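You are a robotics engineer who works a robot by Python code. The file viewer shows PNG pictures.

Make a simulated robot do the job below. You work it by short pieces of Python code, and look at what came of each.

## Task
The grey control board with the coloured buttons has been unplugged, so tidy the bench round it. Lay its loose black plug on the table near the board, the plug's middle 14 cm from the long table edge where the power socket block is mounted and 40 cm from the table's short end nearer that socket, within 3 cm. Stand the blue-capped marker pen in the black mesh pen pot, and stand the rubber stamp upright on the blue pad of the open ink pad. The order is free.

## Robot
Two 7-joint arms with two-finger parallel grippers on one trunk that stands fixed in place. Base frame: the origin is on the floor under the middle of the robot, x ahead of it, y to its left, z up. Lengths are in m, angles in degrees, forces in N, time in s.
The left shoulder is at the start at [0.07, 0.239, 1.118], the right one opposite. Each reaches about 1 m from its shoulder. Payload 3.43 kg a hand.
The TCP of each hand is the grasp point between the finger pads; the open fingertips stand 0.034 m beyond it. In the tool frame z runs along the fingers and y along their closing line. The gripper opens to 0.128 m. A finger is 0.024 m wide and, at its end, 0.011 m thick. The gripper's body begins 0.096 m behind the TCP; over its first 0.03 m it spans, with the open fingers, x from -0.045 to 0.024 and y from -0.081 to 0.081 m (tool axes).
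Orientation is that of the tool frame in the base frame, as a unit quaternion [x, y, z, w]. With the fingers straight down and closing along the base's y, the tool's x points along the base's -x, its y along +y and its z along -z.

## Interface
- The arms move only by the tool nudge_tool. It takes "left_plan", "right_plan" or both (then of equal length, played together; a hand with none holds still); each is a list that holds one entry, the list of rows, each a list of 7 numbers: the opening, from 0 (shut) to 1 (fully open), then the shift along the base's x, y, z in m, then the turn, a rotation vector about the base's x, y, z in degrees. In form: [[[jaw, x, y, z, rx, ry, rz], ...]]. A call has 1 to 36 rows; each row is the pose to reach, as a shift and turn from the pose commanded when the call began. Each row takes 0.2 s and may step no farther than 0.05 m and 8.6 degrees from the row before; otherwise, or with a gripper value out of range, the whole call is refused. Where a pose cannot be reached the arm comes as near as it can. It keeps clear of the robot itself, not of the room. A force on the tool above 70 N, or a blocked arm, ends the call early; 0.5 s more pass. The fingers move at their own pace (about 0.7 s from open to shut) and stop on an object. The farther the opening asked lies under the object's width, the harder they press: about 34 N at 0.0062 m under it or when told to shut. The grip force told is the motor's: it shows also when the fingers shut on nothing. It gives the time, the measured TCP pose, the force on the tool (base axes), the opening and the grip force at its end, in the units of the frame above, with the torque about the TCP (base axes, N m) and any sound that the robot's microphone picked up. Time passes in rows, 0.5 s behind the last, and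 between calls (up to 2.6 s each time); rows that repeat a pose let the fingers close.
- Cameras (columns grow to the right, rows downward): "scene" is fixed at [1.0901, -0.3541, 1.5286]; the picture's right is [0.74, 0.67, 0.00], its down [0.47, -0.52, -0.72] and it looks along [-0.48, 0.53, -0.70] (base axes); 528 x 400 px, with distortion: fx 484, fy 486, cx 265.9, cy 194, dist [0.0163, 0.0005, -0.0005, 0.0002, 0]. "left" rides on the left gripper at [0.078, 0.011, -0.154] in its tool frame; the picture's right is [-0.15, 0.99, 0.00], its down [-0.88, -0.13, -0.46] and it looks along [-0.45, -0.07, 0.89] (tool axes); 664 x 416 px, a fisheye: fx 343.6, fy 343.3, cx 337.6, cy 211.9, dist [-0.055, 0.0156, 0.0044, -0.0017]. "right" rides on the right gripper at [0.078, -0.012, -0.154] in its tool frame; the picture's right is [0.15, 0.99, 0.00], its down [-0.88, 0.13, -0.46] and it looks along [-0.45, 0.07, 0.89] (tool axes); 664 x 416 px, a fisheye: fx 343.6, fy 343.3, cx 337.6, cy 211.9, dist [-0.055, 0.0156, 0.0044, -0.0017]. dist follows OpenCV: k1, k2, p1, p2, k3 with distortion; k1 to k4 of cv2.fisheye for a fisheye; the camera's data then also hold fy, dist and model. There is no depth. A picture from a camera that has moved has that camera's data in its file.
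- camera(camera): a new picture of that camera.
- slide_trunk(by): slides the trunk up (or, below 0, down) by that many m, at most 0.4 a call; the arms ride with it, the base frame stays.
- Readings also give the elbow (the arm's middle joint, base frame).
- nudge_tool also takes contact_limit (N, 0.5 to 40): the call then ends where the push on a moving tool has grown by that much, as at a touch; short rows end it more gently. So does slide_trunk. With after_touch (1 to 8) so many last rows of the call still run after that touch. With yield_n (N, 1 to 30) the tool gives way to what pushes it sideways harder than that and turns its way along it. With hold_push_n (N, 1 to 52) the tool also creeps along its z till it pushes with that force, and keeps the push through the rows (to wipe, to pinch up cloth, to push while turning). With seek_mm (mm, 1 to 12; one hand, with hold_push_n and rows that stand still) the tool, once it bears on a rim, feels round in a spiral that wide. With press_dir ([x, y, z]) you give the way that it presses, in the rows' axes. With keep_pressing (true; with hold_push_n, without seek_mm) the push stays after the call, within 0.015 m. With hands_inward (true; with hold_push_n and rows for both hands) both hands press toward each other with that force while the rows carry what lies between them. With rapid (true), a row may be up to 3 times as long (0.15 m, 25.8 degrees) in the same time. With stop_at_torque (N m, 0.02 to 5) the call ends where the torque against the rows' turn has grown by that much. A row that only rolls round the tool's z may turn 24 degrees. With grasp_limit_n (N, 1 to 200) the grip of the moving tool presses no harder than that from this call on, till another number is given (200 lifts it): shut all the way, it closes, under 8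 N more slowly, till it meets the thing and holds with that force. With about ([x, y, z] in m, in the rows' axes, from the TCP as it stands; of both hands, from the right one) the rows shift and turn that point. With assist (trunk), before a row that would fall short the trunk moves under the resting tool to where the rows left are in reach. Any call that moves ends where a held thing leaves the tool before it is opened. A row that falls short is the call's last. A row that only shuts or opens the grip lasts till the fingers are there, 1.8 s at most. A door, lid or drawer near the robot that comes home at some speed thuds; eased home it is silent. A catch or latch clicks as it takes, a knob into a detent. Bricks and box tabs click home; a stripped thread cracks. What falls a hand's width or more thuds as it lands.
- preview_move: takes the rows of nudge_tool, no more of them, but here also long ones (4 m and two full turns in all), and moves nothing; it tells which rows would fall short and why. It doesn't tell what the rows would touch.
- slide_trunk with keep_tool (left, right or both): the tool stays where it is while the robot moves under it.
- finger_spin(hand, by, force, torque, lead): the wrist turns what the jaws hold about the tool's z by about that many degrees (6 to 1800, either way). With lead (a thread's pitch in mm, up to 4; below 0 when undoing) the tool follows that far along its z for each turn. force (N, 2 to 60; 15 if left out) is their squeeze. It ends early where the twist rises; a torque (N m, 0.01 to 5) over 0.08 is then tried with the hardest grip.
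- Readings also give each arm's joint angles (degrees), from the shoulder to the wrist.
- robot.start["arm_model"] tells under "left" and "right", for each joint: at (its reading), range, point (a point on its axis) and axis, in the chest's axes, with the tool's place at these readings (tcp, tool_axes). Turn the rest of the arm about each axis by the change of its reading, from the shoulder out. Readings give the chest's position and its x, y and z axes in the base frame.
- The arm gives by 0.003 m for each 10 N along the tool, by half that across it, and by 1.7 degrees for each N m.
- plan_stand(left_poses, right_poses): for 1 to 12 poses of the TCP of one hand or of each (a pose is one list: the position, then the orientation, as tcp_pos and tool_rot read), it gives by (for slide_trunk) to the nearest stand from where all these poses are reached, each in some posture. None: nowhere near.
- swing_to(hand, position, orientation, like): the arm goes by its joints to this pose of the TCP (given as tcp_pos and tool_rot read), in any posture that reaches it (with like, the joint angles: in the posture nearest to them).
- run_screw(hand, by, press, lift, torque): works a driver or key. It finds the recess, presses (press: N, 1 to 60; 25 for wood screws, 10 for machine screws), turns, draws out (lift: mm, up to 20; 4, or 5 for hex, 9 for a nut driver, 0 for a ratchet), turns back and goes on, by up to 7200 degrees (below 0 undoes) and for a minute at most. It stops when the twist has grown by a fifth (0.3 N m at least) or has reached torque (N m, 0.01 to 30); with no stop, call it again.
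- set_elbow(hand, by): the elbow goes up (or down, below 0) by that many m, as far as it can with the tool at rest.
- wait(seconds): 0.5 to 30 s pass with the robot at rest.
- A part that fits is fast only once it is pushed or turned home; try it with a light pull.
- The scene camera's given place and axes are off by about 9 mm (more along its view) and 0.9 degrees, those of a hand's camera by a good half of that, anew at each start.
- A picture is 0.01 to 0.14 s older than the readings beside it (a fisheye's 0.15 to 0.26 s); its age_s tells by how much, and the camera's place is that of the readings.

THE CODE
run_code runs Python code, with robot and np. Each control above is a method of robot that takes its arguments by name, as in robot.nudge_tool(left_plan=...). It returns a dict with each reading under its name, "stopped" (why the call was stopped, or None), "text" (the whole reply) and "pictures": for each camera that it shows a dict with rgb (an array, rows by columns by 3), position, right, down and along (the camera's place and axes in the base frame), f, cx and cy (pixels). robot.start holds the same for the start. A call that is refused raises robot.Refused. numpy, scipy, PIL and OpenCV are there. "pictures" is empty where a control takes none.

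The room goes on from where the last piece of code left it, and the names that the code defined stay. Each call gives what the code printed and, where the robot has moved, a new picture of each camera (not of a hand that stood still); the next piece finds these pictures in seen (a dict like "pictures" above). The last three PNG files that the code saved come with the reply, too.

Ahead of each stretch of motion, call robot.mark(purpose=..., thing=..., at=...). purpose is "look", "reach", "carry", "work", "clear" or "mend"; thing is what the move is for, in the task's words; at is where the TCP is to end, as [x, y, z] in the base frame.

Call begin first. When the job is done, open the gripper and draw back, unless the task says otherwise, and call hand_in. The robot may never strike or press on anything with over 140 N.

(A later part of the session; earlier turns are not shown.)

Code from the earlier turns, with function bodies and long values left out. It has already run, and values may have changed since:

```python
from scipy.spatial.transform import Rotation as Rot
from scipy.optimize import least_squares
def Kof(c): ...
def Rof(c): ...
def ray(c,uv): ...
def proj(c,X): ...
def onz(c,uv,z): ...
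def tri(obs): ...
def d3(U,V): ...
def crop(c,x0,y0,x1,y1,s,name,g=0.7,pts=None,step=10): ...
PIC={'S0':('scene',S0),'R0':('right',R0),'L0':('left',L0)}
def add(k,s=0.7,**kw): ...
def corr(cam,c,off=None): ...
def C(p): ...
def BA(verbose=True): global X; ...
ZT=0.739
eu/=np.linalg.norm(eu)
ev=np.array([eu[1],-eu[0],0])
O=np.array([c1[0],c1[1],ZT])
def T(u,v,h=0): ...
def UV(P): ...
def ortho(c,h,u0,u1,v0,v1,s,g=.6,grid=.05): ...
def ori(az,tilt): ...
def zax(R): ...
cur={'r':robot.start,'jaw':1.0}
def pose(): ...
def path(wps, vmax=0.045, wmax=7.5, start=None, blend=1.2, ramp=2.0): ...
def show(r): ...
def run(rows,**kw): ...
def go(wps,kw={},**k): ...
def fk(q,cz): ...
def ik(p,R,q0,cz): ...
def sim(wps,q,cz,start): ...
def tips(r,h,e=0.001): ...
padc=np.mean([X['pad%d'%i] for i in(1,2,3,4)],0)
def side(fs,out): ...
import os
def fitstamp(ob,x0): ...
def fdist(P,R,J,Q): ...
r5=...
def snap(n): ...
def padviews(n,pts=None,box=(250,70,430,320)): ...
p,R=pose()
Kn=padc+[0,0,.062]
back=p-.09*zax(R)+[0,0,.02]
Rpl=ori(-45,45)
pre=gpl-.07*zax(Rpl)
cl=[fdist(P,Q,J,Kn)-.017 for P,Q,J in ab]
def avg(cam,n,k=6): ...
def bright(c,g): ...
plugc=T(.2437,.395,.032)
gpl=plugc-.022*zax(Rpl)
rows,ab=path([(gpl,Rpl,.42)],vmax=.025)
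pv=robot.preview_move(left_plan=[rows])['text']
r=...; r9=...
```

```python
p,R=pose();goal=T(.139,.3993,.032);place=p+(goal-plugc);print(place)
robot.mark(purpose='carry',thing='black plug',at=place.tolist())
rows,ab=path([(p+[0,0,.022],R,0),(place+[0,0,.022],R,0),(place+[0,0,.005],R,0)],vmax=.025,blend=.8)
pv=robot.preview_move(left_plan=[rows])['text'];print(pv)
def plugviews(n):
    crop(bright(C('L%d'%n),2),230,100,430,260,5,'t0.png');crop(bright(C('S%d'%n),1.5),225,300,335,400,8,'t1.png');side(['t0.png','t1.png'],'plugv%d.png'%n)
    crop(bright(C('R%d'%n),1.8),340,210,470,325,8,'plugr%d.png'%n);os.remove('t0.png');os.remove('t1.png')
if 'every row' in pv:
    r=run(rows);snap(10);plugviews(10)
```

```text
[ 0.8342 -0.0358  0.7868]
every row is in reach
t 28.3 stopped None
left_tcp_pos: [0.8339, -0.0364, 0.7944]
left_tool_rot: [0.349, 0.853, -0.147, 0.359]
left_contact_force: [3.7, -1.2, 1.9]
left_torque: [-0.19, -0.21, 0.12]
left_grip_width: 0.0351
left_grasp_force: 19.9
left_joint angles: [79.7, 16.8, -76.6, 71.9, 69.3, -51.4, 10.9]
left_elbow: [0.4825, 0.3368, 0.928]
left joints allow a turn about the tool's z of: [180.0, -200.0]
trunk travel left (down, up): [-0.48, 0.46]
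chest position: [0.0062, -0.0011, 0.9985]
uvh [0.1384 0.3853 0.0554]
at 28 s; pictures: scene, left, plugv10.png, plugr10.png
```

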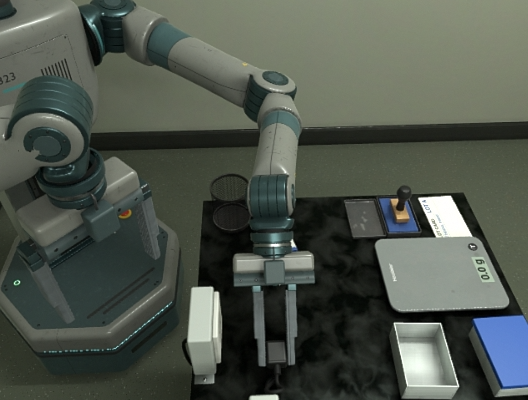

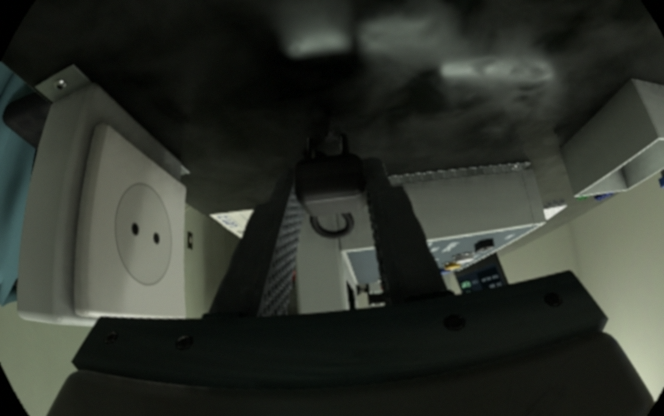

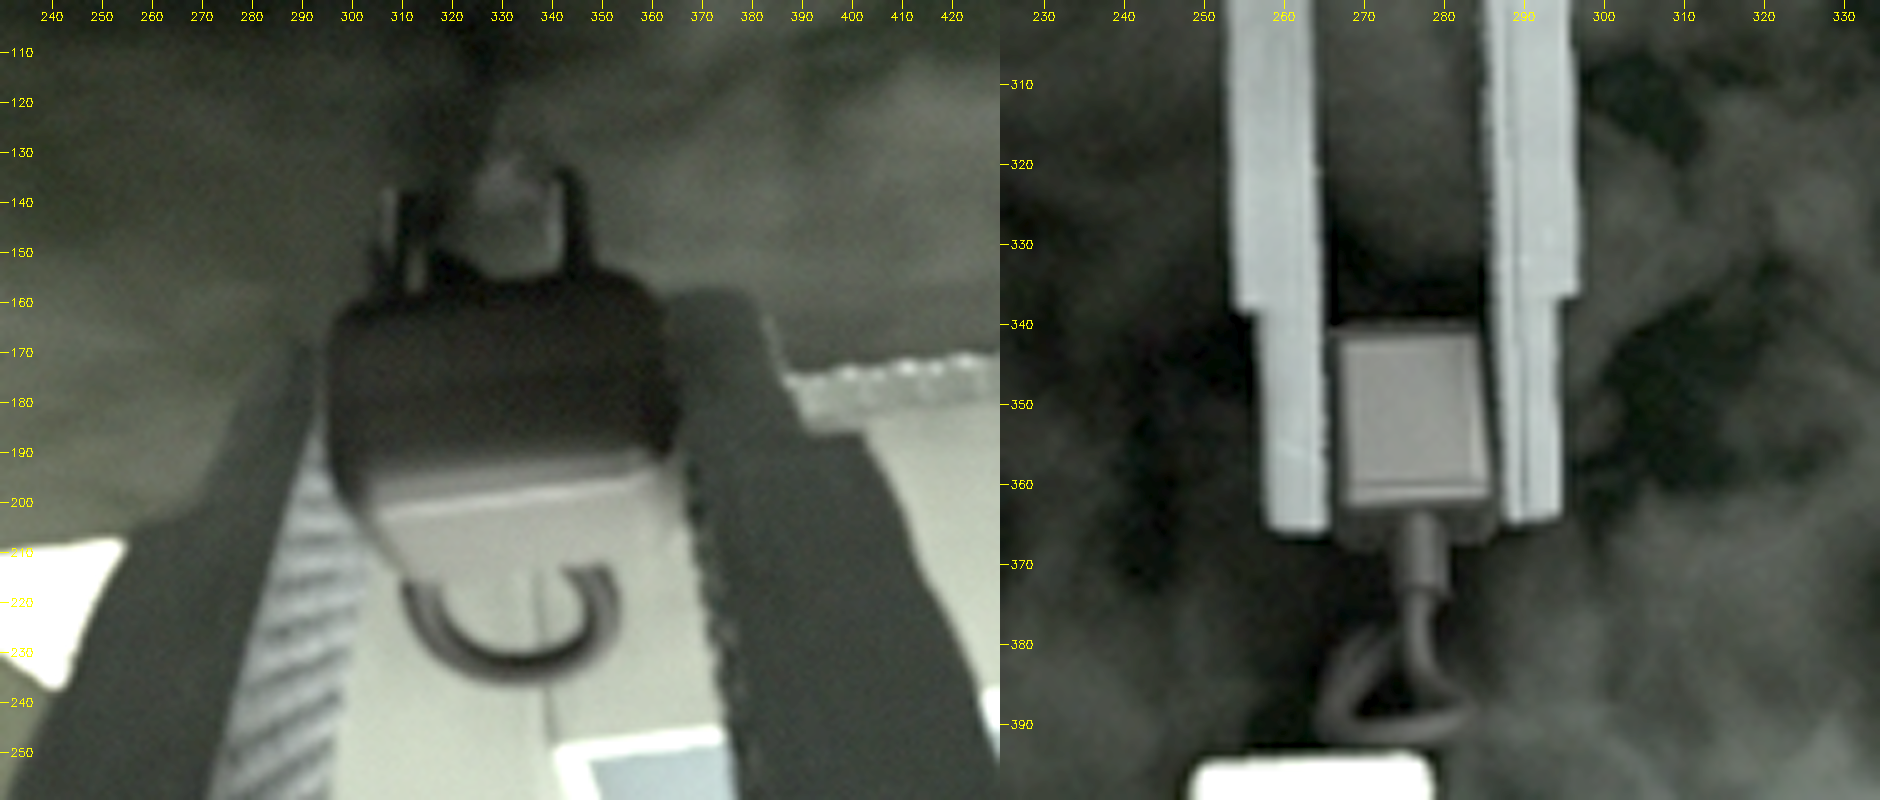

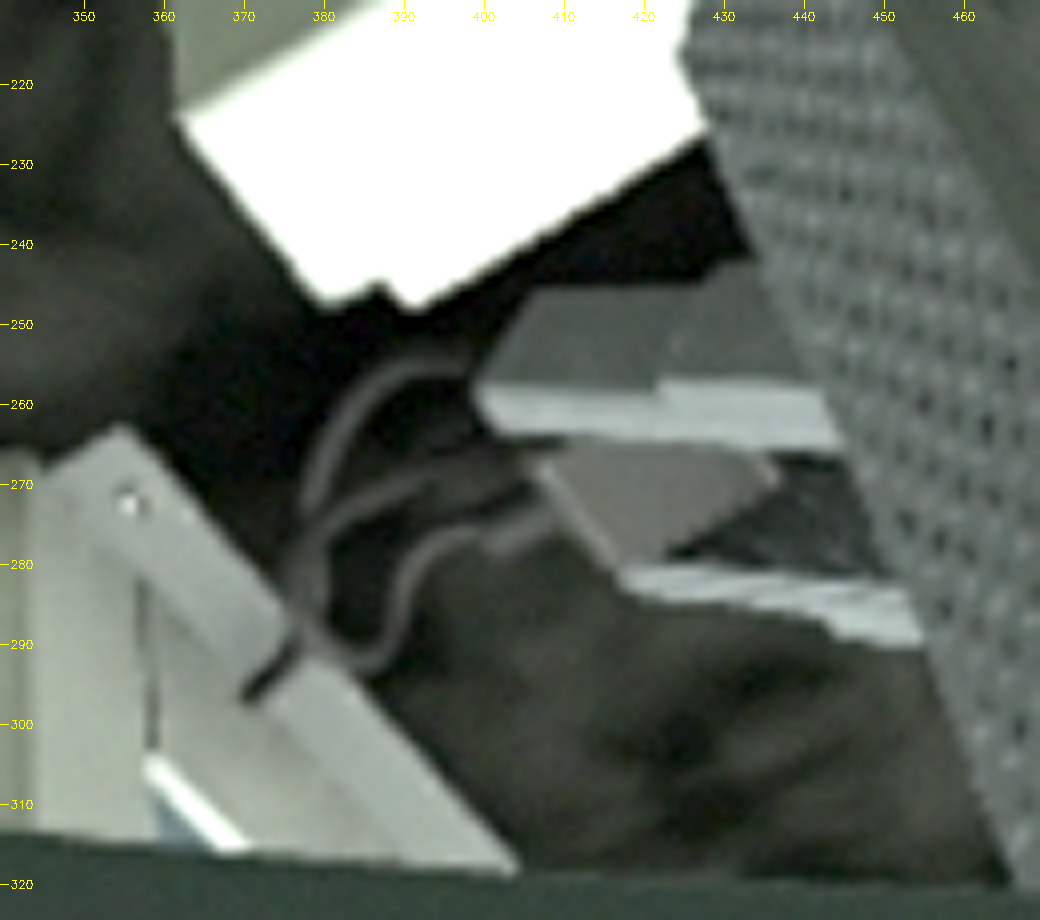

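```python
r10=cur['r']
avg('left','L10',10);avg('scene','S10',10);avg('right','R10',10)
crop(bright(C('L10'),4),280,105,380,185,14,'cabA.png',g=.7)
crop(bright(C('R10'),3),360,235,430,305,13,'t0.png');crop(bright(C('S10'),3),250,345,305,400,16,'t1.png');side(['t0.png','t1.png'],'cabB.png');os.remove('t0.png');os.remove('t1.png')
for uv in[(397,254),(391,254),(385,258),(380,266),(378,275)]: print(uv,[UV(onz(C('R10'),uv,ZT+h)) for h in(.003,.01)])
for uv in[(308,137),(307,150),(320,152)]: print(uv,[UV(onz(C('L10'),uv,ZT+h)) for h in(.003,.01)])
```

```text
(397, 254) [array([0.1237, 0.4242, 0.003 ]), array([0.1191, 0.4226, 0.01  ])]
(391, 254) [array([0.1182, 0.4313, 0.003 ]), array([0.1137, 0.4295, 0.01  ])]
(385, 258) [array([0.1188, 0.4421, 0.003 ]), array([0.1143, 0.4402, 0.01  ])]
(380, 266) [array([0.1265, 0.4559, 0.003 ]), array([0.1218, 0.4537, 0.01  ])]
(378, 275) [array([0.1388, 0.4675, 0.003 ]), array([0.134 , 0.4651, 0.01  ])]
(308, 137) [array([0.1279, 0.4021, 0.003 ]), array([0.1295, 0.3903, 0.01  ])]
(307, 150) [array([0.1245, 0.4184, 0.003 ]), array([0.1263, 0.4054, 0.01  ])]
(320, 152) [array([0.1322, 0.4236, 0.003 ]), array([0.1335, 0.4103, 0.01  ])]
at 28 s; pictures: cabA.png, cabB.png
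```

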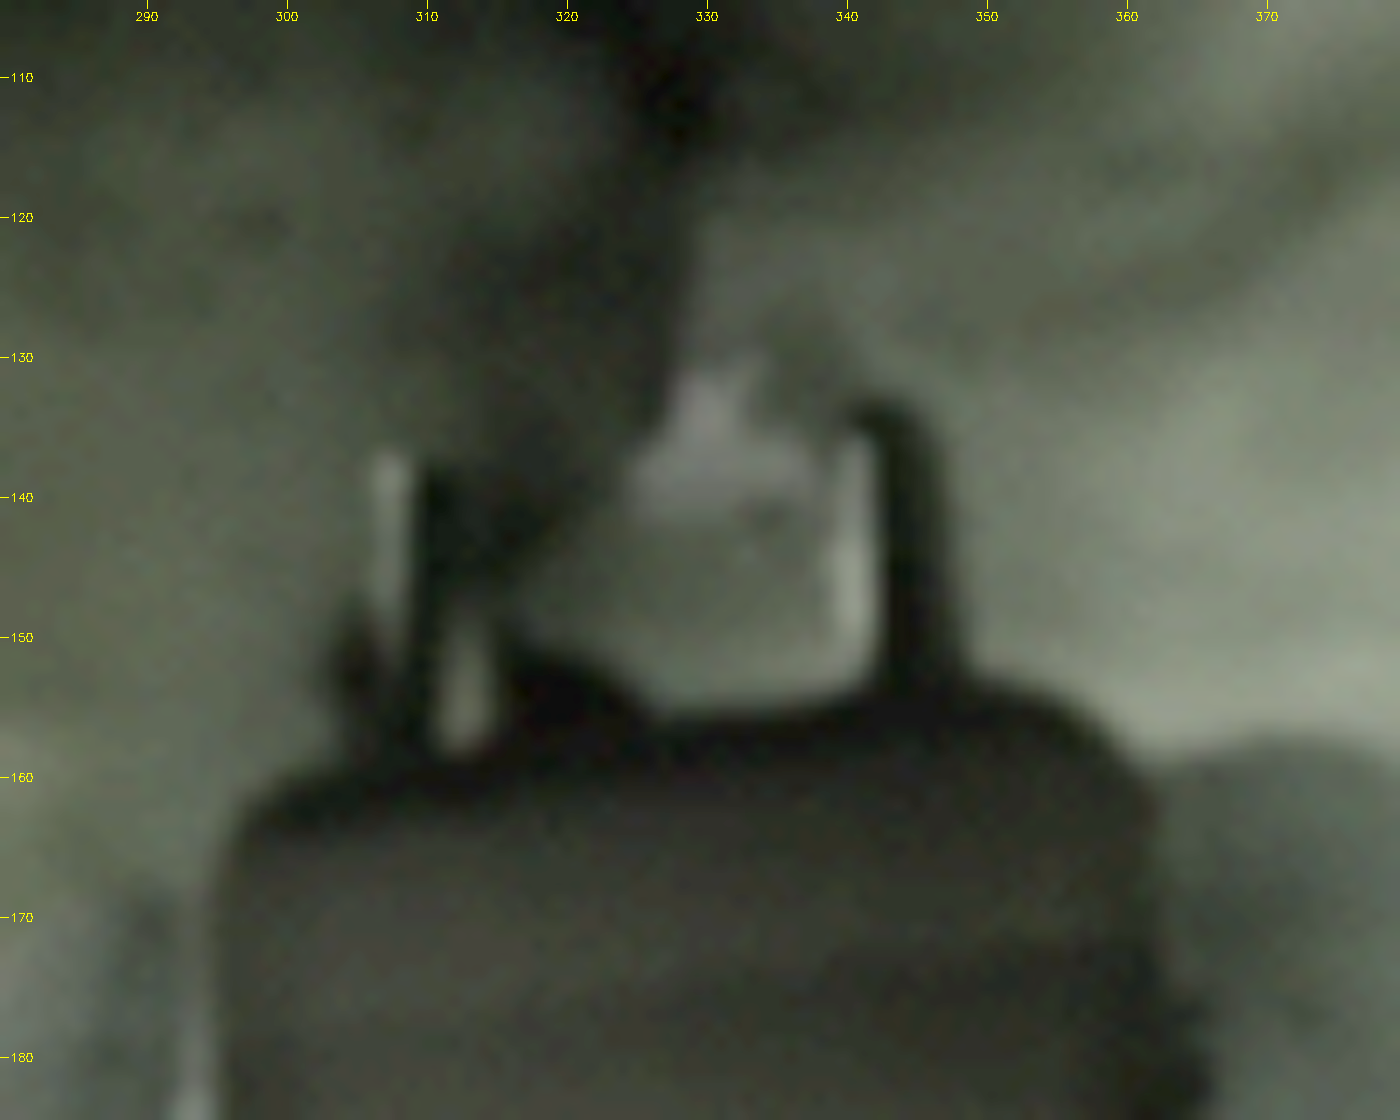

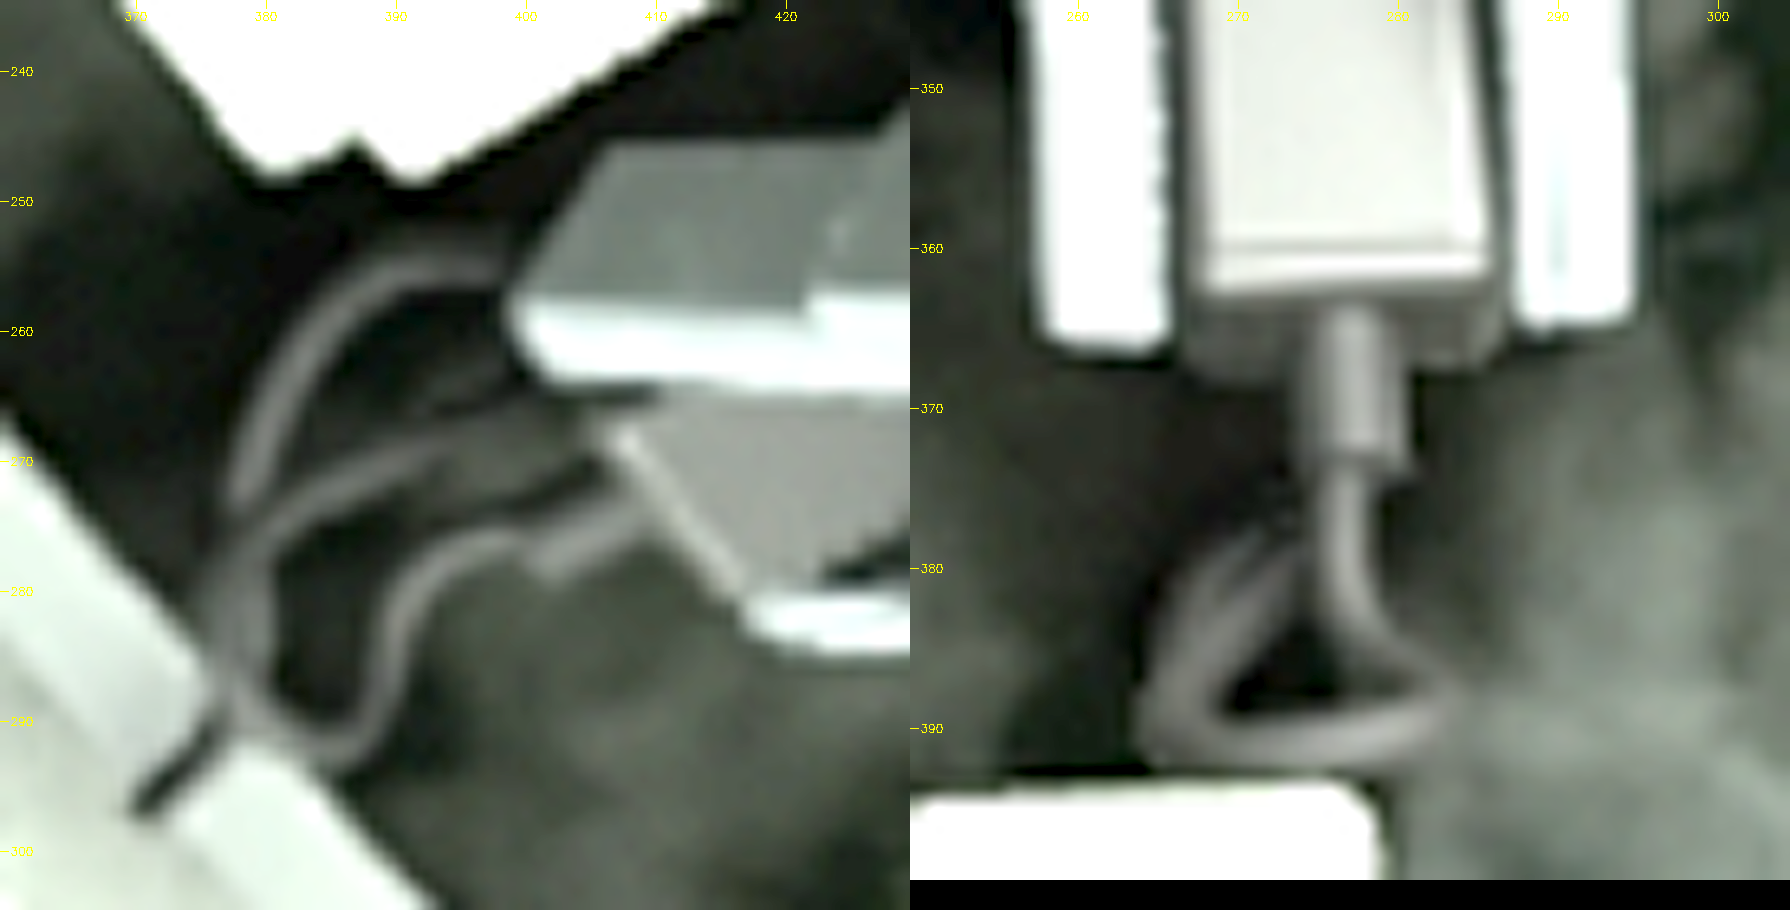

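```python
r=robot.wait(seconds=1.0);cur['r']=r;show(r)
def wrench(r):
    F=np.array(r['left_contact_force']);M=np.array(r['left_torque']);p=np.array(r['left_tcp_pos'])
    print('F uvz',F@eu,F@ev,F[2],'M uvz',M@eu,M@ev,M[2],'line through',UV(p+np.cross(F,M)/max(F@F,1e-6)))
wrench(r)
```

```text
t 29.4 stopped None
left_tcp_pos: [0.8332, -0.0355, 0.7927]
left_tool_rot: [0.351, 0.853, -0.147, 0.357]
left_contact_force: [2.3, -0.7, 2.7]
left_mean force: [2.57, -0.65, 1.91]
left_torque: [-0.1, -0.16, 0.1]
left_grip_width: 0.0351
left_grasp_force: 19.5
left_joint angles: [79.6, 16.8, -76.6, 71.8, 69.4, -51.5, 10.7]
left_elbow: [0.4876, 0.3318, 0.9311]
trunk travel left (down, up): [-0.48, 0.46]
chest position: [0.0061, -0.0011, 0.9985]
uvh [0.1385 0.3841 0.0537]
F uvz 1.1317447341468514 2.121120896302441 2.7 M uvz -0.183840282216228 0.04245881103678771 0.1 line through [0.1311 0.4308 0.0202]
at 29 s; pictures: scene
```

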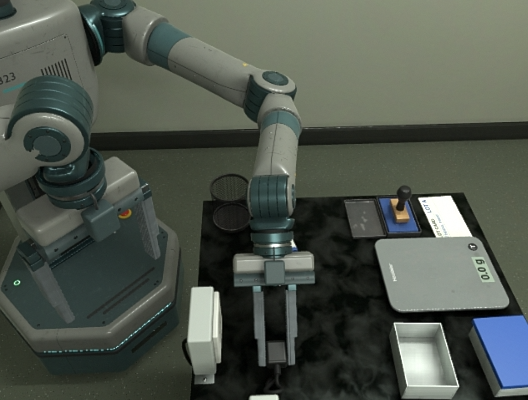

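```python
p,R=pose();place=place+.005*eu-.011*ev
robot.mark(purpose='carry',thing='black plug',at=place.tolist())
rows,ab=path([(p+[0,0,.007]+.002*eu,R,0),(place+[0,0,.012],R,0),(place+[0,0,.006],R,0)],vmax=.008,blend=.6,ramp=1.5)
r=run(rows);wrench(r)
avg('left','L11',4);avg('scene','S11',4);avg('right','R11',4);plugviews(11)
```

```text
t 30.7 stopped None
left_tcp_pos: [0.8309, -0.0236, 0.7928]
left_tool_rot: [0.35, 0.853, -0.147, 0.357]
left_contact_force: [2.4, -0.3, 2.2]
left_torque: [-0.17, -0.15, 0.1]
left_grip_width: 0.0351
left_grasp_force: 19.7
left_joint angles: [79.3, 18.4, -76.2, 73.6, 69.4, -51.8, 10.8]
left_elbow: [0.4835, 0.3464, 0.9282]
left joints allow a turn about the tool's z of: [180.0, -200.0]
trunk travel left (down, up): [-0.48, 0.46]
chest position: [0.0062, -0.001, 0.9985]
uvh [0.1453 0.3741 0.0538]
F uvz 1.4852607290658955 1.908926548271212 2.2 M uvz -0.2262766591436561 -0.014102252542968706 0.1 line through [0.1245 0.4346 0.0154]
at 31 s; pictures: scene, left, plugv11.png, plugr11.png
```

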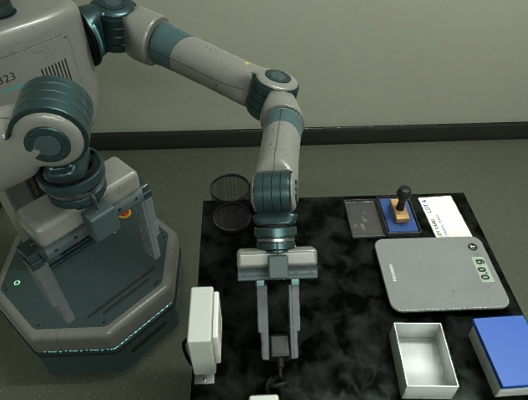

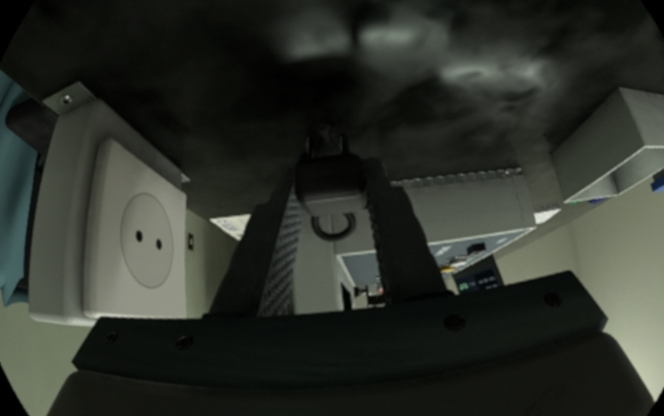

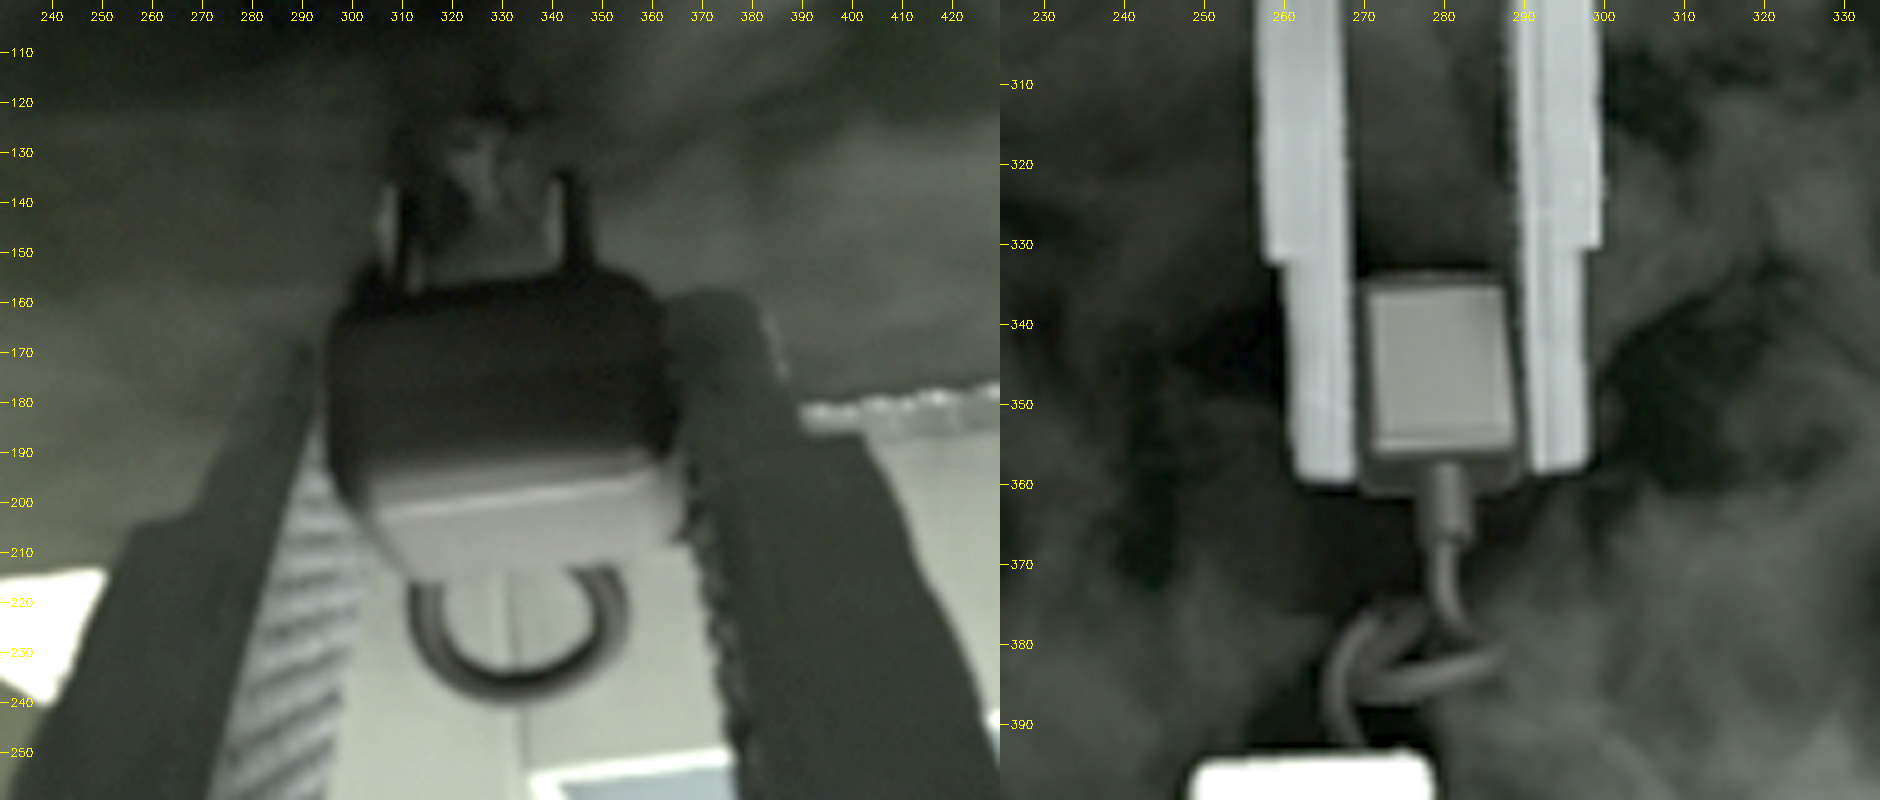

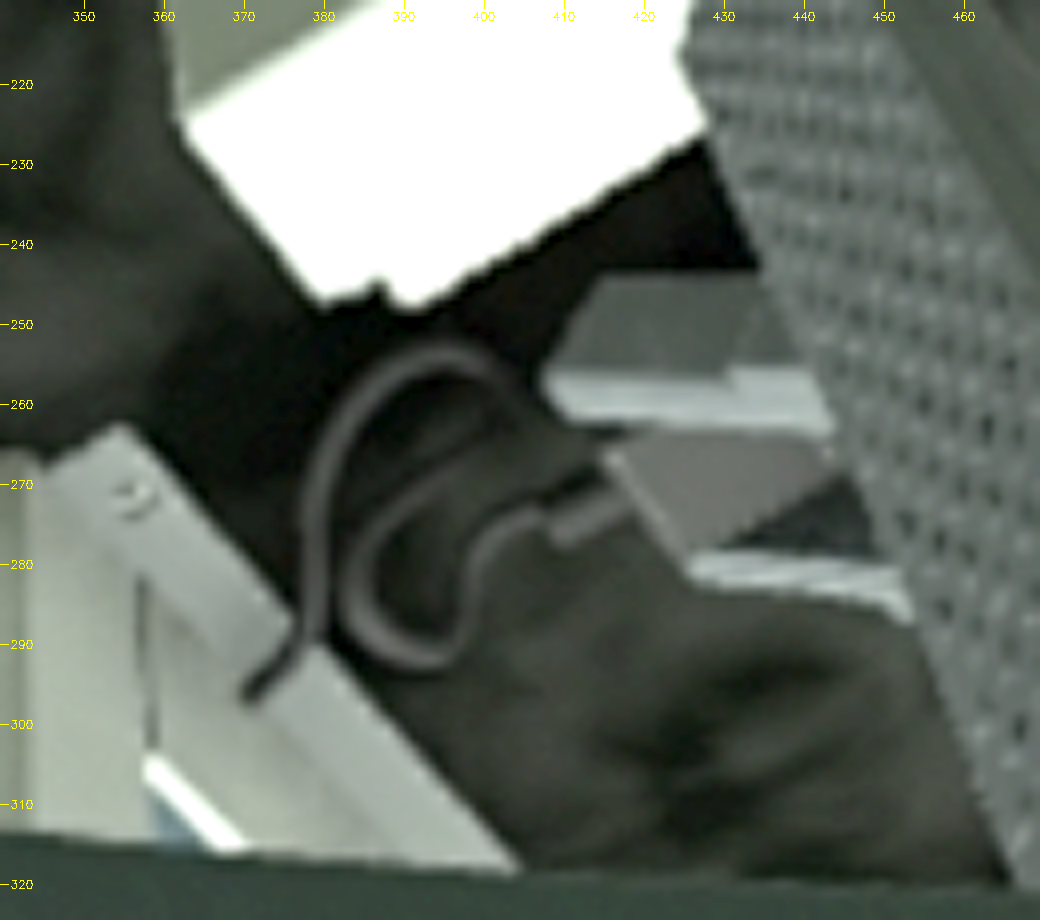

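```python
for s in(1.5,2.5):
    r=robot.wait(seconds=s);cur['r']=r;print(r['time_s'],r['left_mean force'],r['left_contact_force'],r['left_torque'],r['left_tcp_pos'],r['left_tool_rot'],r.get('right_mean force'))
avg('left','L12',8);avg('scene','S12',8);avg('right','R12',8)
crop(bright(C('R12'),3),360,235,430,305,13,'t0.png');crop(bright(C('S12'),3),250,345,305,400,16,'t1.png');side(['t0.png','t1.png'],'cabC.png');os.remove('t0.png');os.remove('t1.png')
crop(bright(C('L12'),3),280,130,380,250,9,'cabD.png')
```

```text
32.2 [2.1, -0.39, 1.86] [2.0, 0.1, 2.7] [-0.14, -0.15, 0.11] [0.8306, -0.0237, 0.7927] [0.35, 0.853, -0.148, 0.357] [0.03, -0.06, -0.07]
34.7 [2.31, -0.52, 1.91] [3.1, 0.2, 1.6] [-0.12, -0.14, 0.07] [0.8306, -0.0237, 0.7927] [0.35, 0.853, -0.148, 0.357] [-0.02, 0.03, 0.06]
at 35 s; pictures: scene, cabC.png, cabD.png
```

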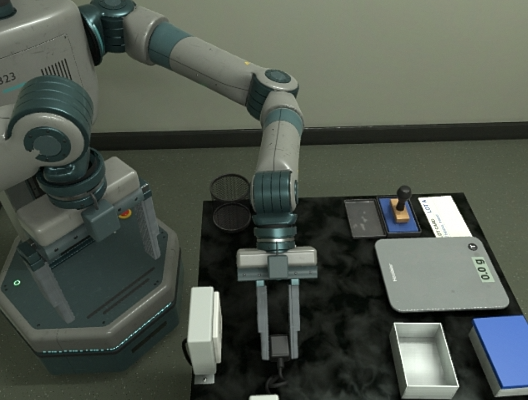

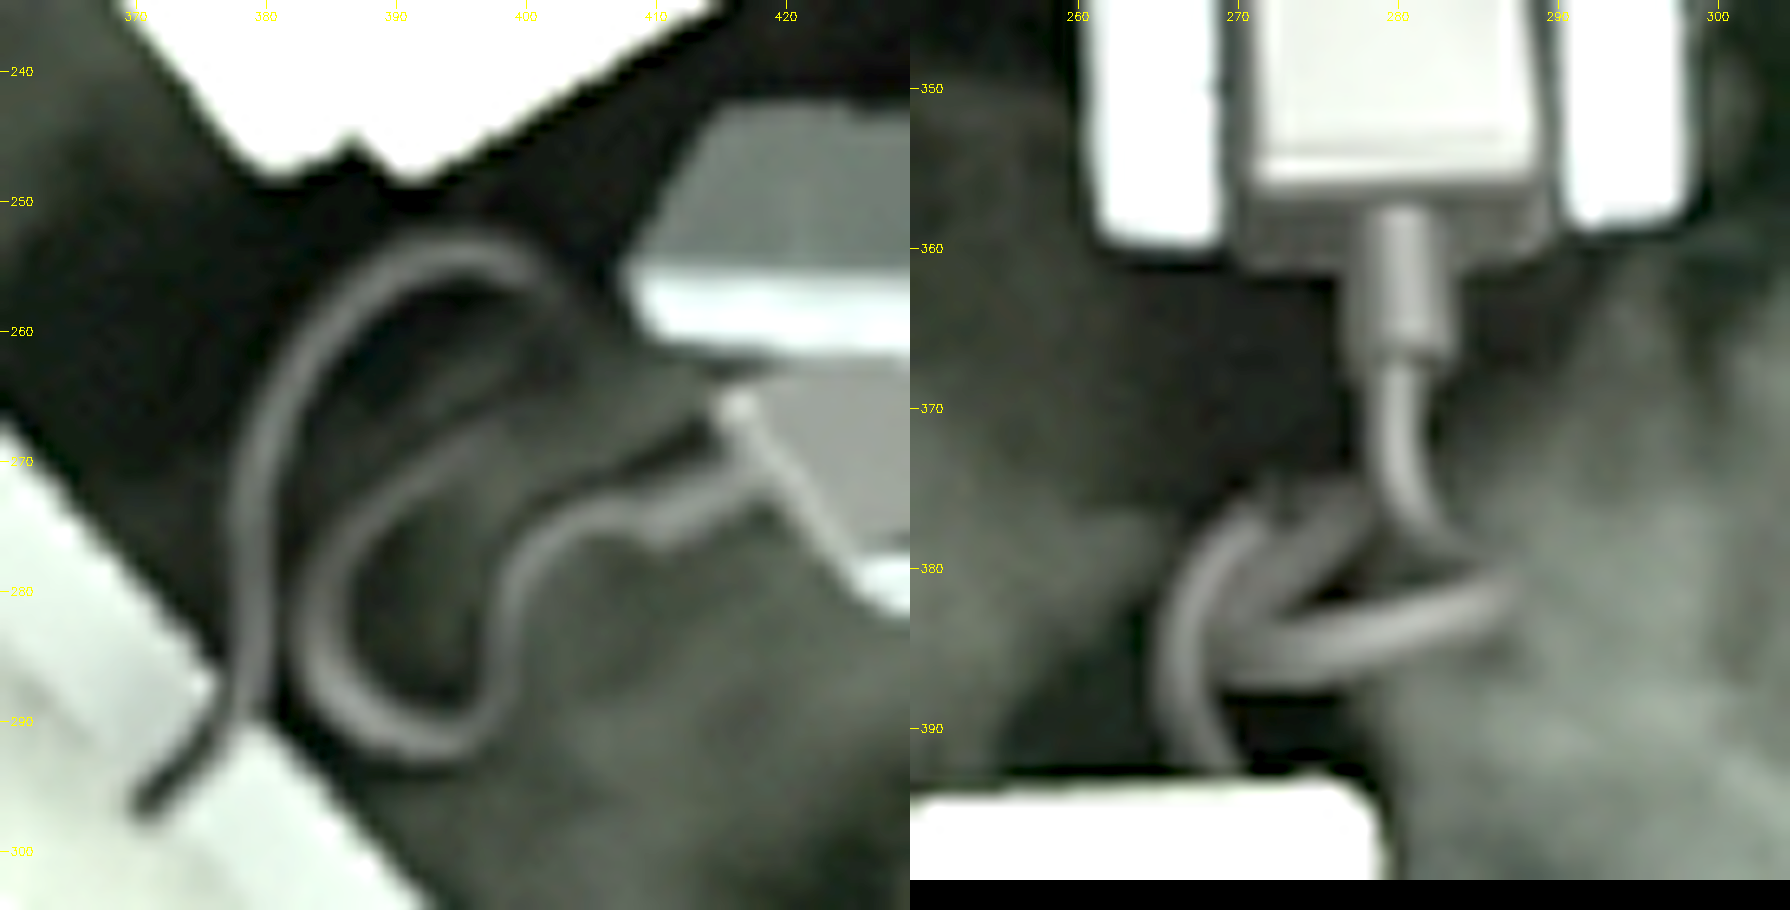

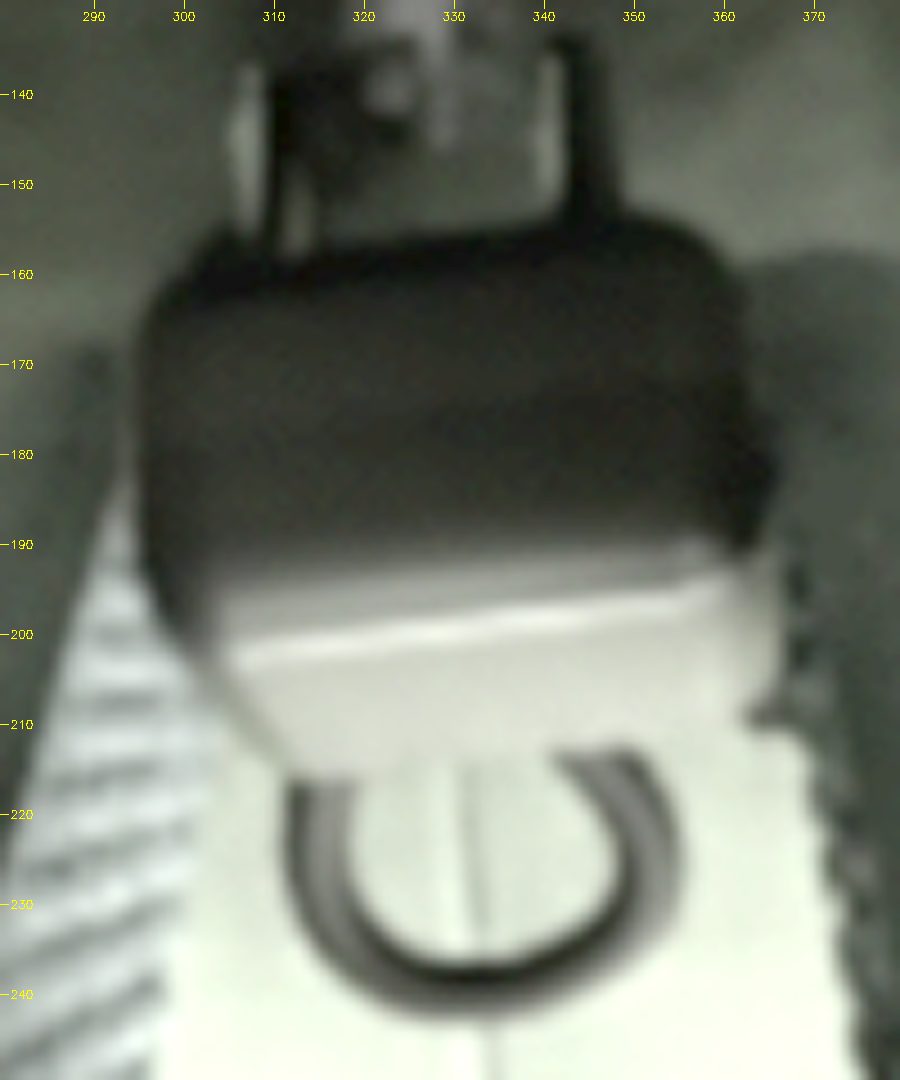

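```python
from scipy.interpolate import make_interp_spline
cur0={'S0':[(341.2,371),(341,377),(342,381),(344,385),(343,387.3),(338,388),(330,387),(320,384.5),(310,381.5),(300,377.5),(291,375.5),(284,377.5),(280,383),(279,390),(280.5,398)],
'R0':[(364,253.5),(369,250),(372.5,244),(375,236),(381,228),(391,224),(397,226.5),(400,233),(399.7,245),(401,260),(403,271),(406,274.3),(410,271.5),(413.5,267.3),(418,266.3),(421,267.3)],
'R8':[(370,296.5),(376,291),(380,284),(383,275),(390,267.5),(401,263.5),(408,265),(412,271),(412,281),(412,295),(413,310),(416,318),(421,318),(424,313),(429,310),(433,310.5)],
'L5':[(55,304),(54.5,298),(51,291),(45,286.5),(40,281),(39,276),(43,275),(50,280),(56,288),(62,295),(70,303),(76,310),(81,316),(89,319.5)],
'L4':[(142.5,301),(141,294),(137,288),(130,284),(123,279),(122,275),(128,274),(135,278),(143,285),(152,292),(160,299),(170,304),(173,304)],
'L8':[(253,191),(240,187),(231,181),(230,174),(237,168.5),(248,168),(262,174),(285,183.5),(300,189),(312,196),(324,201),(334,200),(339,194)]}
curB={'R12':[(370,296.5),(376,291),(379,285),(378.5,275),(381,265),(386,257),(394,254),(401,256.5),(398,267.5),(390,272.5),(385,279),(384.5,286),(388,291),(394,292.3),(398,289),(398.5,281),(401,276),(406,274.3),(409,274.5)],
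'S12':[(268.5,392),(266,386),(267,380),(271,376),(277,377),(273,381),(269.5,384),(272,386),(279,384.5),(286,381.5),(284,379.5),(281,377),(279.7,372),(280,367)],
'L12':[(314.5,216),(315.5,228),(321,237),(332,240.5),(344,237),(351.5,229),(351,219),(346,213)]}
root=tri([(C(k),cur0[k][0]) for k in('R0','R8','L5','L4')]);print('root',UV(root[0]),root[1])
end=tri([(C('S0'),(341.2,370)),(C('R0'),(421,267.3)),(C('R8'),(434,310.7))]);print('end',UV(end[0]),end[1])
def TT(A): A=np.array(A);return O+A[:,:1]*eu+A[:,1:2]*ev+A[:,2:]*[0,0,1]
def fitcurve(obs,init):
    init=np.array(init);n=len(init);t=np.linspace(0,1,n);ts=np.linspace(0,1,500);cs={k:C(k) for k in obs}
    def cv(x): return make_interp_spline(t,x.reshape(-1,3),k=3,bc_type='natural')(ts)
    def f(x):
        Q=TT(cv(x));r=[]
        for k,o in obs.items():
            uv=proj(cs[k],Q);o=np.array(o);i=np.clip(np.linalg.norm(uv[None]-o[:,None],axis=2).argmin(1),1,len(uv)-2)
            tg=uv[i+1]-uv[i-1];tg/=np.linalg.norm(tg,axis=1)[:,None];d=uv[i]-o;r.append(d[:,0]*tg[:,1]-d[:,1]*tg[:,0])
        P=x.reshape(-1,3);L=np.linalg.norm(np.diff(P,axis=0),axis=1)
        r+=[(L-L.mean())/.003,(P-init).ravel()/.02,(P[[0,-1]]-init[[0,-1]]).ravel()/.001,np.minimum(P[:,2]-.002,0)/.001,np.diff(P,2,axis=0).ravel()/.02]
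        return np.concatenate(r)
    s=least_squares(f,init.ravel(),x_scale=.003,loss='soft_l1');Q=cv(s.x);print(s.x.reshape(-1,3),'len',np.linalg.norm(np.diff(Q,axis=0),axis=1).sum(),'rms',s.fun[:sum(map(len,obs.values()))].std());return Q
r0=UV(root[0]);e0=UV(end[0]);dB=UV(cur['r']['left_tcp_pos'])-UV(r9['left_tcp_pos']);print(dB)
Q0=fitcurve(cur0,[r0,(.15,.478,.018),(.14,.455,.008),(.143,.432,.004),(.163,.422,.008),(.185,.432,.014),(.205,.443,.022),(.225,.453,.032),(.243,.452,.034),e0])
QB=fitcurve(curB,[r0,(.148,.478,.016),(.13,.46,.006),(.118,.436,.003),(.13,.418,.003),(.135,.432,.018),(.125,.447,.035),(.135,.452,.053),(.152,.443,.045),e0+dB])
```

```text
root [0.161  0.4962 0.0171] [array([0.2, 0.6]), array([-0.1,  2.5]), array([-0.7, -1.7]), array([-0.8, -0.9])]
end [0.2416 0.4251 0.0288] [array([ 0.3, -0. ]), array([-1. , -0.8]), array([1. , 0.7])]
[-0.0987 -0.0068  0.0059]
[[0.1612 0.4966 0.0164]
 [0.1563 0.4746 0.0074]
 [0.1412 0.4539 0.0054]
 [0.1458 0.4252 0.0027]
 [0.168  0.4218 0.0086]
 [0.189  0.4361 0.0168]
 [0.2107 0.4483 0.0265]
 [0.2364 0.4561 0.0346]
 [0.2433 0.4414 0.0166]
 [0.2413 0.425  0.029 ]] len 0.23590716920122942 rms 0.714202844514145
[[0.1606 0.4963 0.0169]
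 [0.1503 0.4751 0.0131]
 [0.1327 0.4612 0.0062]
 [0.1203 0.4401 0.0019]
 [0.1261 0.4202 0.0077]
 [0.1313 0.4339 0.0244]
 [0.1266 0.4535 0.0444]
 [0.1504 0.4498 0.0471]
 [0.1464 0.4375 0.0294]
 [0.1429 0.4183 0.035 ]] len 0.21992907955372176 rms 0.9396733085889677
at 35 s; pictures: none, as the robot has not moved
```

```python
def resamp(Q,n):
    s=np.r_[0,np.cumsum(np.linalg.norm(np.diff(Q,axis=0),axis=1))];return np.stack([np.interp(np.linspace(0,s[-1],n),s,Q[:,k]) for k in range(3)],1)
N=12;N0=TT(resamp(Q0,N+1));SEG=np.diff(N0,axis=0);EXO=plugc-N0[-1]
def chain(x):
    Ms=Rot.from_rotvec(x.reshape(-1,3)).as_matrix();M=np.eye(3);P=[N0[0]]
    for i in range(N): M=M@Ms[i];P.append(P[-1]+M@SEG[i])
    M=M@Ms[N];return np.array(P),P[-1]+M@EXO,M
def solve(pc,Rc=None,x0=None,wp=1500,wr=50):
    def f(x):
        P,c,M=chain(x);r=[x,wp*(c-pc),wr*(Rot.from_matrix(M)*Rc.inv()).as_rotvec() if Rc is not None else np.zeros(3),500*np.minimum(P[:,2]-ZT-.0025,0)]
        return np.concatenate(r)
    s=least_squares(f,np.zeros(3*N+3) if x0 is None else x0,max_nfev=200);n=3*N+3
    return s.x,wp*s.fun[n:n+3],wr*s.fun[n+3:n+6],.5*s.x@s.x
def uvv(a): return np.array([a@eu,a@ev,a[2]])
x=None;dBw=dB[0]*eu+dB[1]*ev+[0,0,dB[2]]
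for fr in np.linspace(.1,1,10):
    x,F,M,E=solve(plugc+dBw*fr,Rot.identity(),x);print(round(fr,1),uvv(F),uvv(M),E)
xB=x
print(np.hstack([np.array([UV(p) for p in chain(x)[0]]),resamp(QB,N+1)]))
print('measured F',uvv(np.array([2.2,-.45,1.9])),'M',uvv(np.array([-.114,-.093,.075])))
xf,F,M,E=solve(plugc+dBw,None,xB);print('free',uvv(F),E,np.degrees(uvv(Rot.from_matrix(chain(xf)[2]).as_rotvec())))
```

```text
0.1 [ 1.5545 -0.1409  0.2991] [-0.0116  0.0089  0.0758] 0.007522258636449057
0.2 [ 3.1267 -0.3406  0.6542] [-0.0257  0.0168  0.1548] 0.030165124066103617
0.3 [ 4.7247 -0.6444  1.0652] [-0.0426  0.0242  0.2375] 0.06805576264930889
0.4 [ 6.3358 -1.107   1.5347] [-0.0624  0.0309  0.3236] 0.1212869637009027
0.5 [ 7.9121 -1.788   2.0574] [-0.0851  0.0367  0.4109] 0.18962293674970862
0.6 [ 9.3638 -2.7394  2.6174] [-0.11    0.0414  0.4957] 0.27211887391512063
0.7 [10.5612 -3.9833  3.1862] [-0.1363  0.0447  0.5721] 0.36672553510903794
0.8 [11.3574 -5.4872  3.7248] [-0.1624  0.0468  0.6336] 0.47002565686828335
0.9 [11.6295 -7.1468  4.1903] [-0.1867  0.048   0.6748] 0.5773004687186349
1.0 [11.3303 -8.7936  4.5457] [-0.2077  0.0492  0.693 ] 0.6830707536426099
[[0.1612 0.4966 0.0164 0.1606 0.4963 0.0169]
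 [0.1473 0.4851 0.0087 0.1535 0.4796 0.0144]
 [0.1283 0.4888 0.0072 0.141  0.4674 0.0095]
 [0.1095 0.4927 0.0058 0.1277 0.4561 0.0043]
 [0.091  0.4882 0.0025 0.1203 0.4398 0.0019]
 [0.0839 0.4714 0.0052 0.1236 0.4226 0.0052]
 [0.0948 0.4586 0.0152 0.1315 0.4266 0.018 ]
 [0.1108 0.4548 0.0259 0.1292 0.4401 0.03  ]
 [0.1271 0.4524 0.0366 0.1257 0.4524 0.0428]
 [0.1442 0.4495 0.0459 0.1413 0.4534 0.0495]
 [0.1562 0.4415 0.0384 0.152  0.4459 0.0406]
 [0.15   0.4316 0.0235 0.1452 0.4348 0.0285]
 [0.1426 0.4183 0.0349 0.1429 0.4183 0.035 ]]
measured F [1.2378 1.8736 1.9   ] M [-0.1464 -0.0148  0.075 ]
free [ 1.5414 -2.6668  1.1372] 0.11704328896437642 [-2.7765 20.5256 83.1735]
at 35 s; pictures: none, as the robot has not moved
```

```python
NB=TT(resamp(QB,N+1))
def solve2(pc,Rc,x0,pin,wp=1500,wr=50):
    def f(x):
        P,c,M=chain(x);r=[x,wp*(c-pc),wr*(Rot.from_matrix(M)*Rc.inv()).as_rotvec(),500*np.minimum(P[:,2]-ZT-.0025,0)]+[500*(P[i]-q) for i,q in pin]
        return np.concatenate(r)
    s=least_squares(f,x0,max_nfev=200);n=3*N+3
    return s.x,wp*s.fun[n:n+3],wr*s.fun[n+3:n+6],.5*s.x@s.x,500*s.fun[-3:]
for i in(4,5):
    x=np.zeros(3*N+3)
    for fr in np.linspace(.2,1,5): x,F,M,E,Fc=solve2(plugc+dBw*fr,Rot.identity(),x,[(i,N0[i]+(NB[i]-N0[i])*fr)])
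    print(i,uvv(F),uvv(M),E,uvv(Fc));print(np.round(np.linalg.norm(chain(x)[0]-NB,axis=1)*1000))
for u,v in[(.139,.399),(.145,.388),(.139,.38),(.15,.38),(.16,.385),(.17,.37),(.19,.37)]:
    xf,F,M,E=solve(T(u,v,.032),None,xf);print(u,v,'free F',uvv(F),'E',round(E,3),np.degrees(uvv(Rot.from_matrix(chain(xf)[2]).as_rotvec())))
x=xB
for yaw in(0,20,40,60,80,100):
    x,F,M,E=solve(T(.142,.388,.032),Rot.from_euler('z',yaw,degrees=True),x);print(yaw,uvv(F),uvv(M),round(E,3))
```

```text
4 [24.6937  0.1539 20.6565] [-1.0227 -0.0373  1.2119] 1.4223178112448986 [-41.9028 -26.5207  68.188 ]
[ 1.  5.  4.  4.  0. 14. 24. 21. 20. 19. 12.  6.  0.]
5 [30.684   4.9645 23.6344] [-1.1827 -0.0344  1.3454] 1.4978604029563602 [-22.8483  -0.9986   5.8247]
[ 1.  3.  4.  7.  4.  0. 11. 18. 22. 18. 10.  5.  0.]
0.139 0.399 free F [ 1.6865 -3.6846  1.4956] E 0.169 [-5.4445 20.9468 95.8203]
0.145 0.388 free F [ 1.5796 -2.8494  1.051 ] E 0.123 [-5.83   16.2416 85.3497]
0.139 0.38 free F [ 1.4369 -2.369   0.8486] E 0.111 [-6.5625 14.8908 85.3424]
0.15 0.38 free F [ 1.4893 -2.2347  0.7949] E 0.095 [-5.9139 13.2795 77.4592]
0.16 0.385 free F [ 1.6135 -2.3781  0.852 ] E 0.091 [-4.9765 12.8431 71.703 ]
0.17 0.37 free F [ 1.2721 -1.1872  0.4453] E 0.05 [-5.1466  8.239  57.8469]
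0.19 0.37 free F [ 1.03   -0.6737  0.2896] E 0.026 [-4.0786  5.4016 42.2787]
0 [11.2678 -9.7732  3.9691] [-0.1887  0.0341  0.7036] 0.74
20 [10.1623 -7.751   3.2726] [-0.1232  0.0861  0.6366] 0.501
40 [ 7.6551 -6.0275  2.3958] [-0.0577  0.097   0.4418] 0.311
60 [ 4.9616 -4.8179  1.6084] [-0.0095  0.0788  0.2384] 0.193
80 [ 2.6734 -3.7384  0.9899] [0.0159 0.0489 0.0738] 0.14
100 [ 0.8491 -2.4286  0.4855] [ 0.0204  0.0177 -0.0573] 0.137
at 35 s; pictures: none, as the robot has not moved
```

```python
p,R=pose()
hp=[(0.078,.011,-.154),(0,0,-.236)]+[(x,y,z) for x in(-.024,.024) for y in(-.072,) for z in(-.096,-.145)]
crop(bright(C('R12'),2),380,20,664,330,4,'handR.png',pts=p+R.apply(hp))
p5=np.array(r5['left_tcp_pos']);R5=Rot.from_quat(r5['left_tool_rot'])
crop(bright(C('S5'),1.3),320,50,430,200,8,'handS.png',pts=p5+R5.apply(hp))
print(cur['r']['right_tcp_pos'],UV(cur['r']['right_tcp_pos']),[UV(t) for t in tips(cur['r'],'right')])
```

```text
[0.6689, -0.1928, 0.9979] [-0.0889  0.3792  0.2589] [array([-0.1263,  0.4335,  0.2247]), array([-0.1432,  0.4165,  0.2248]), array([-0.134 ,  0.4413,  0.2247]), array([-0.151 ,  0.4243,  0.2248]), array([-0.0346,  0.3418,  0.225 ]), array([-0.0515,  0.3248,  0.2251]), array([-0.0268,  0.334 ,  0.225 ]), array([-0.0438,  0.317 ,  0.2251])]
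at 35 s; pictures: handR.png, handS.png
```

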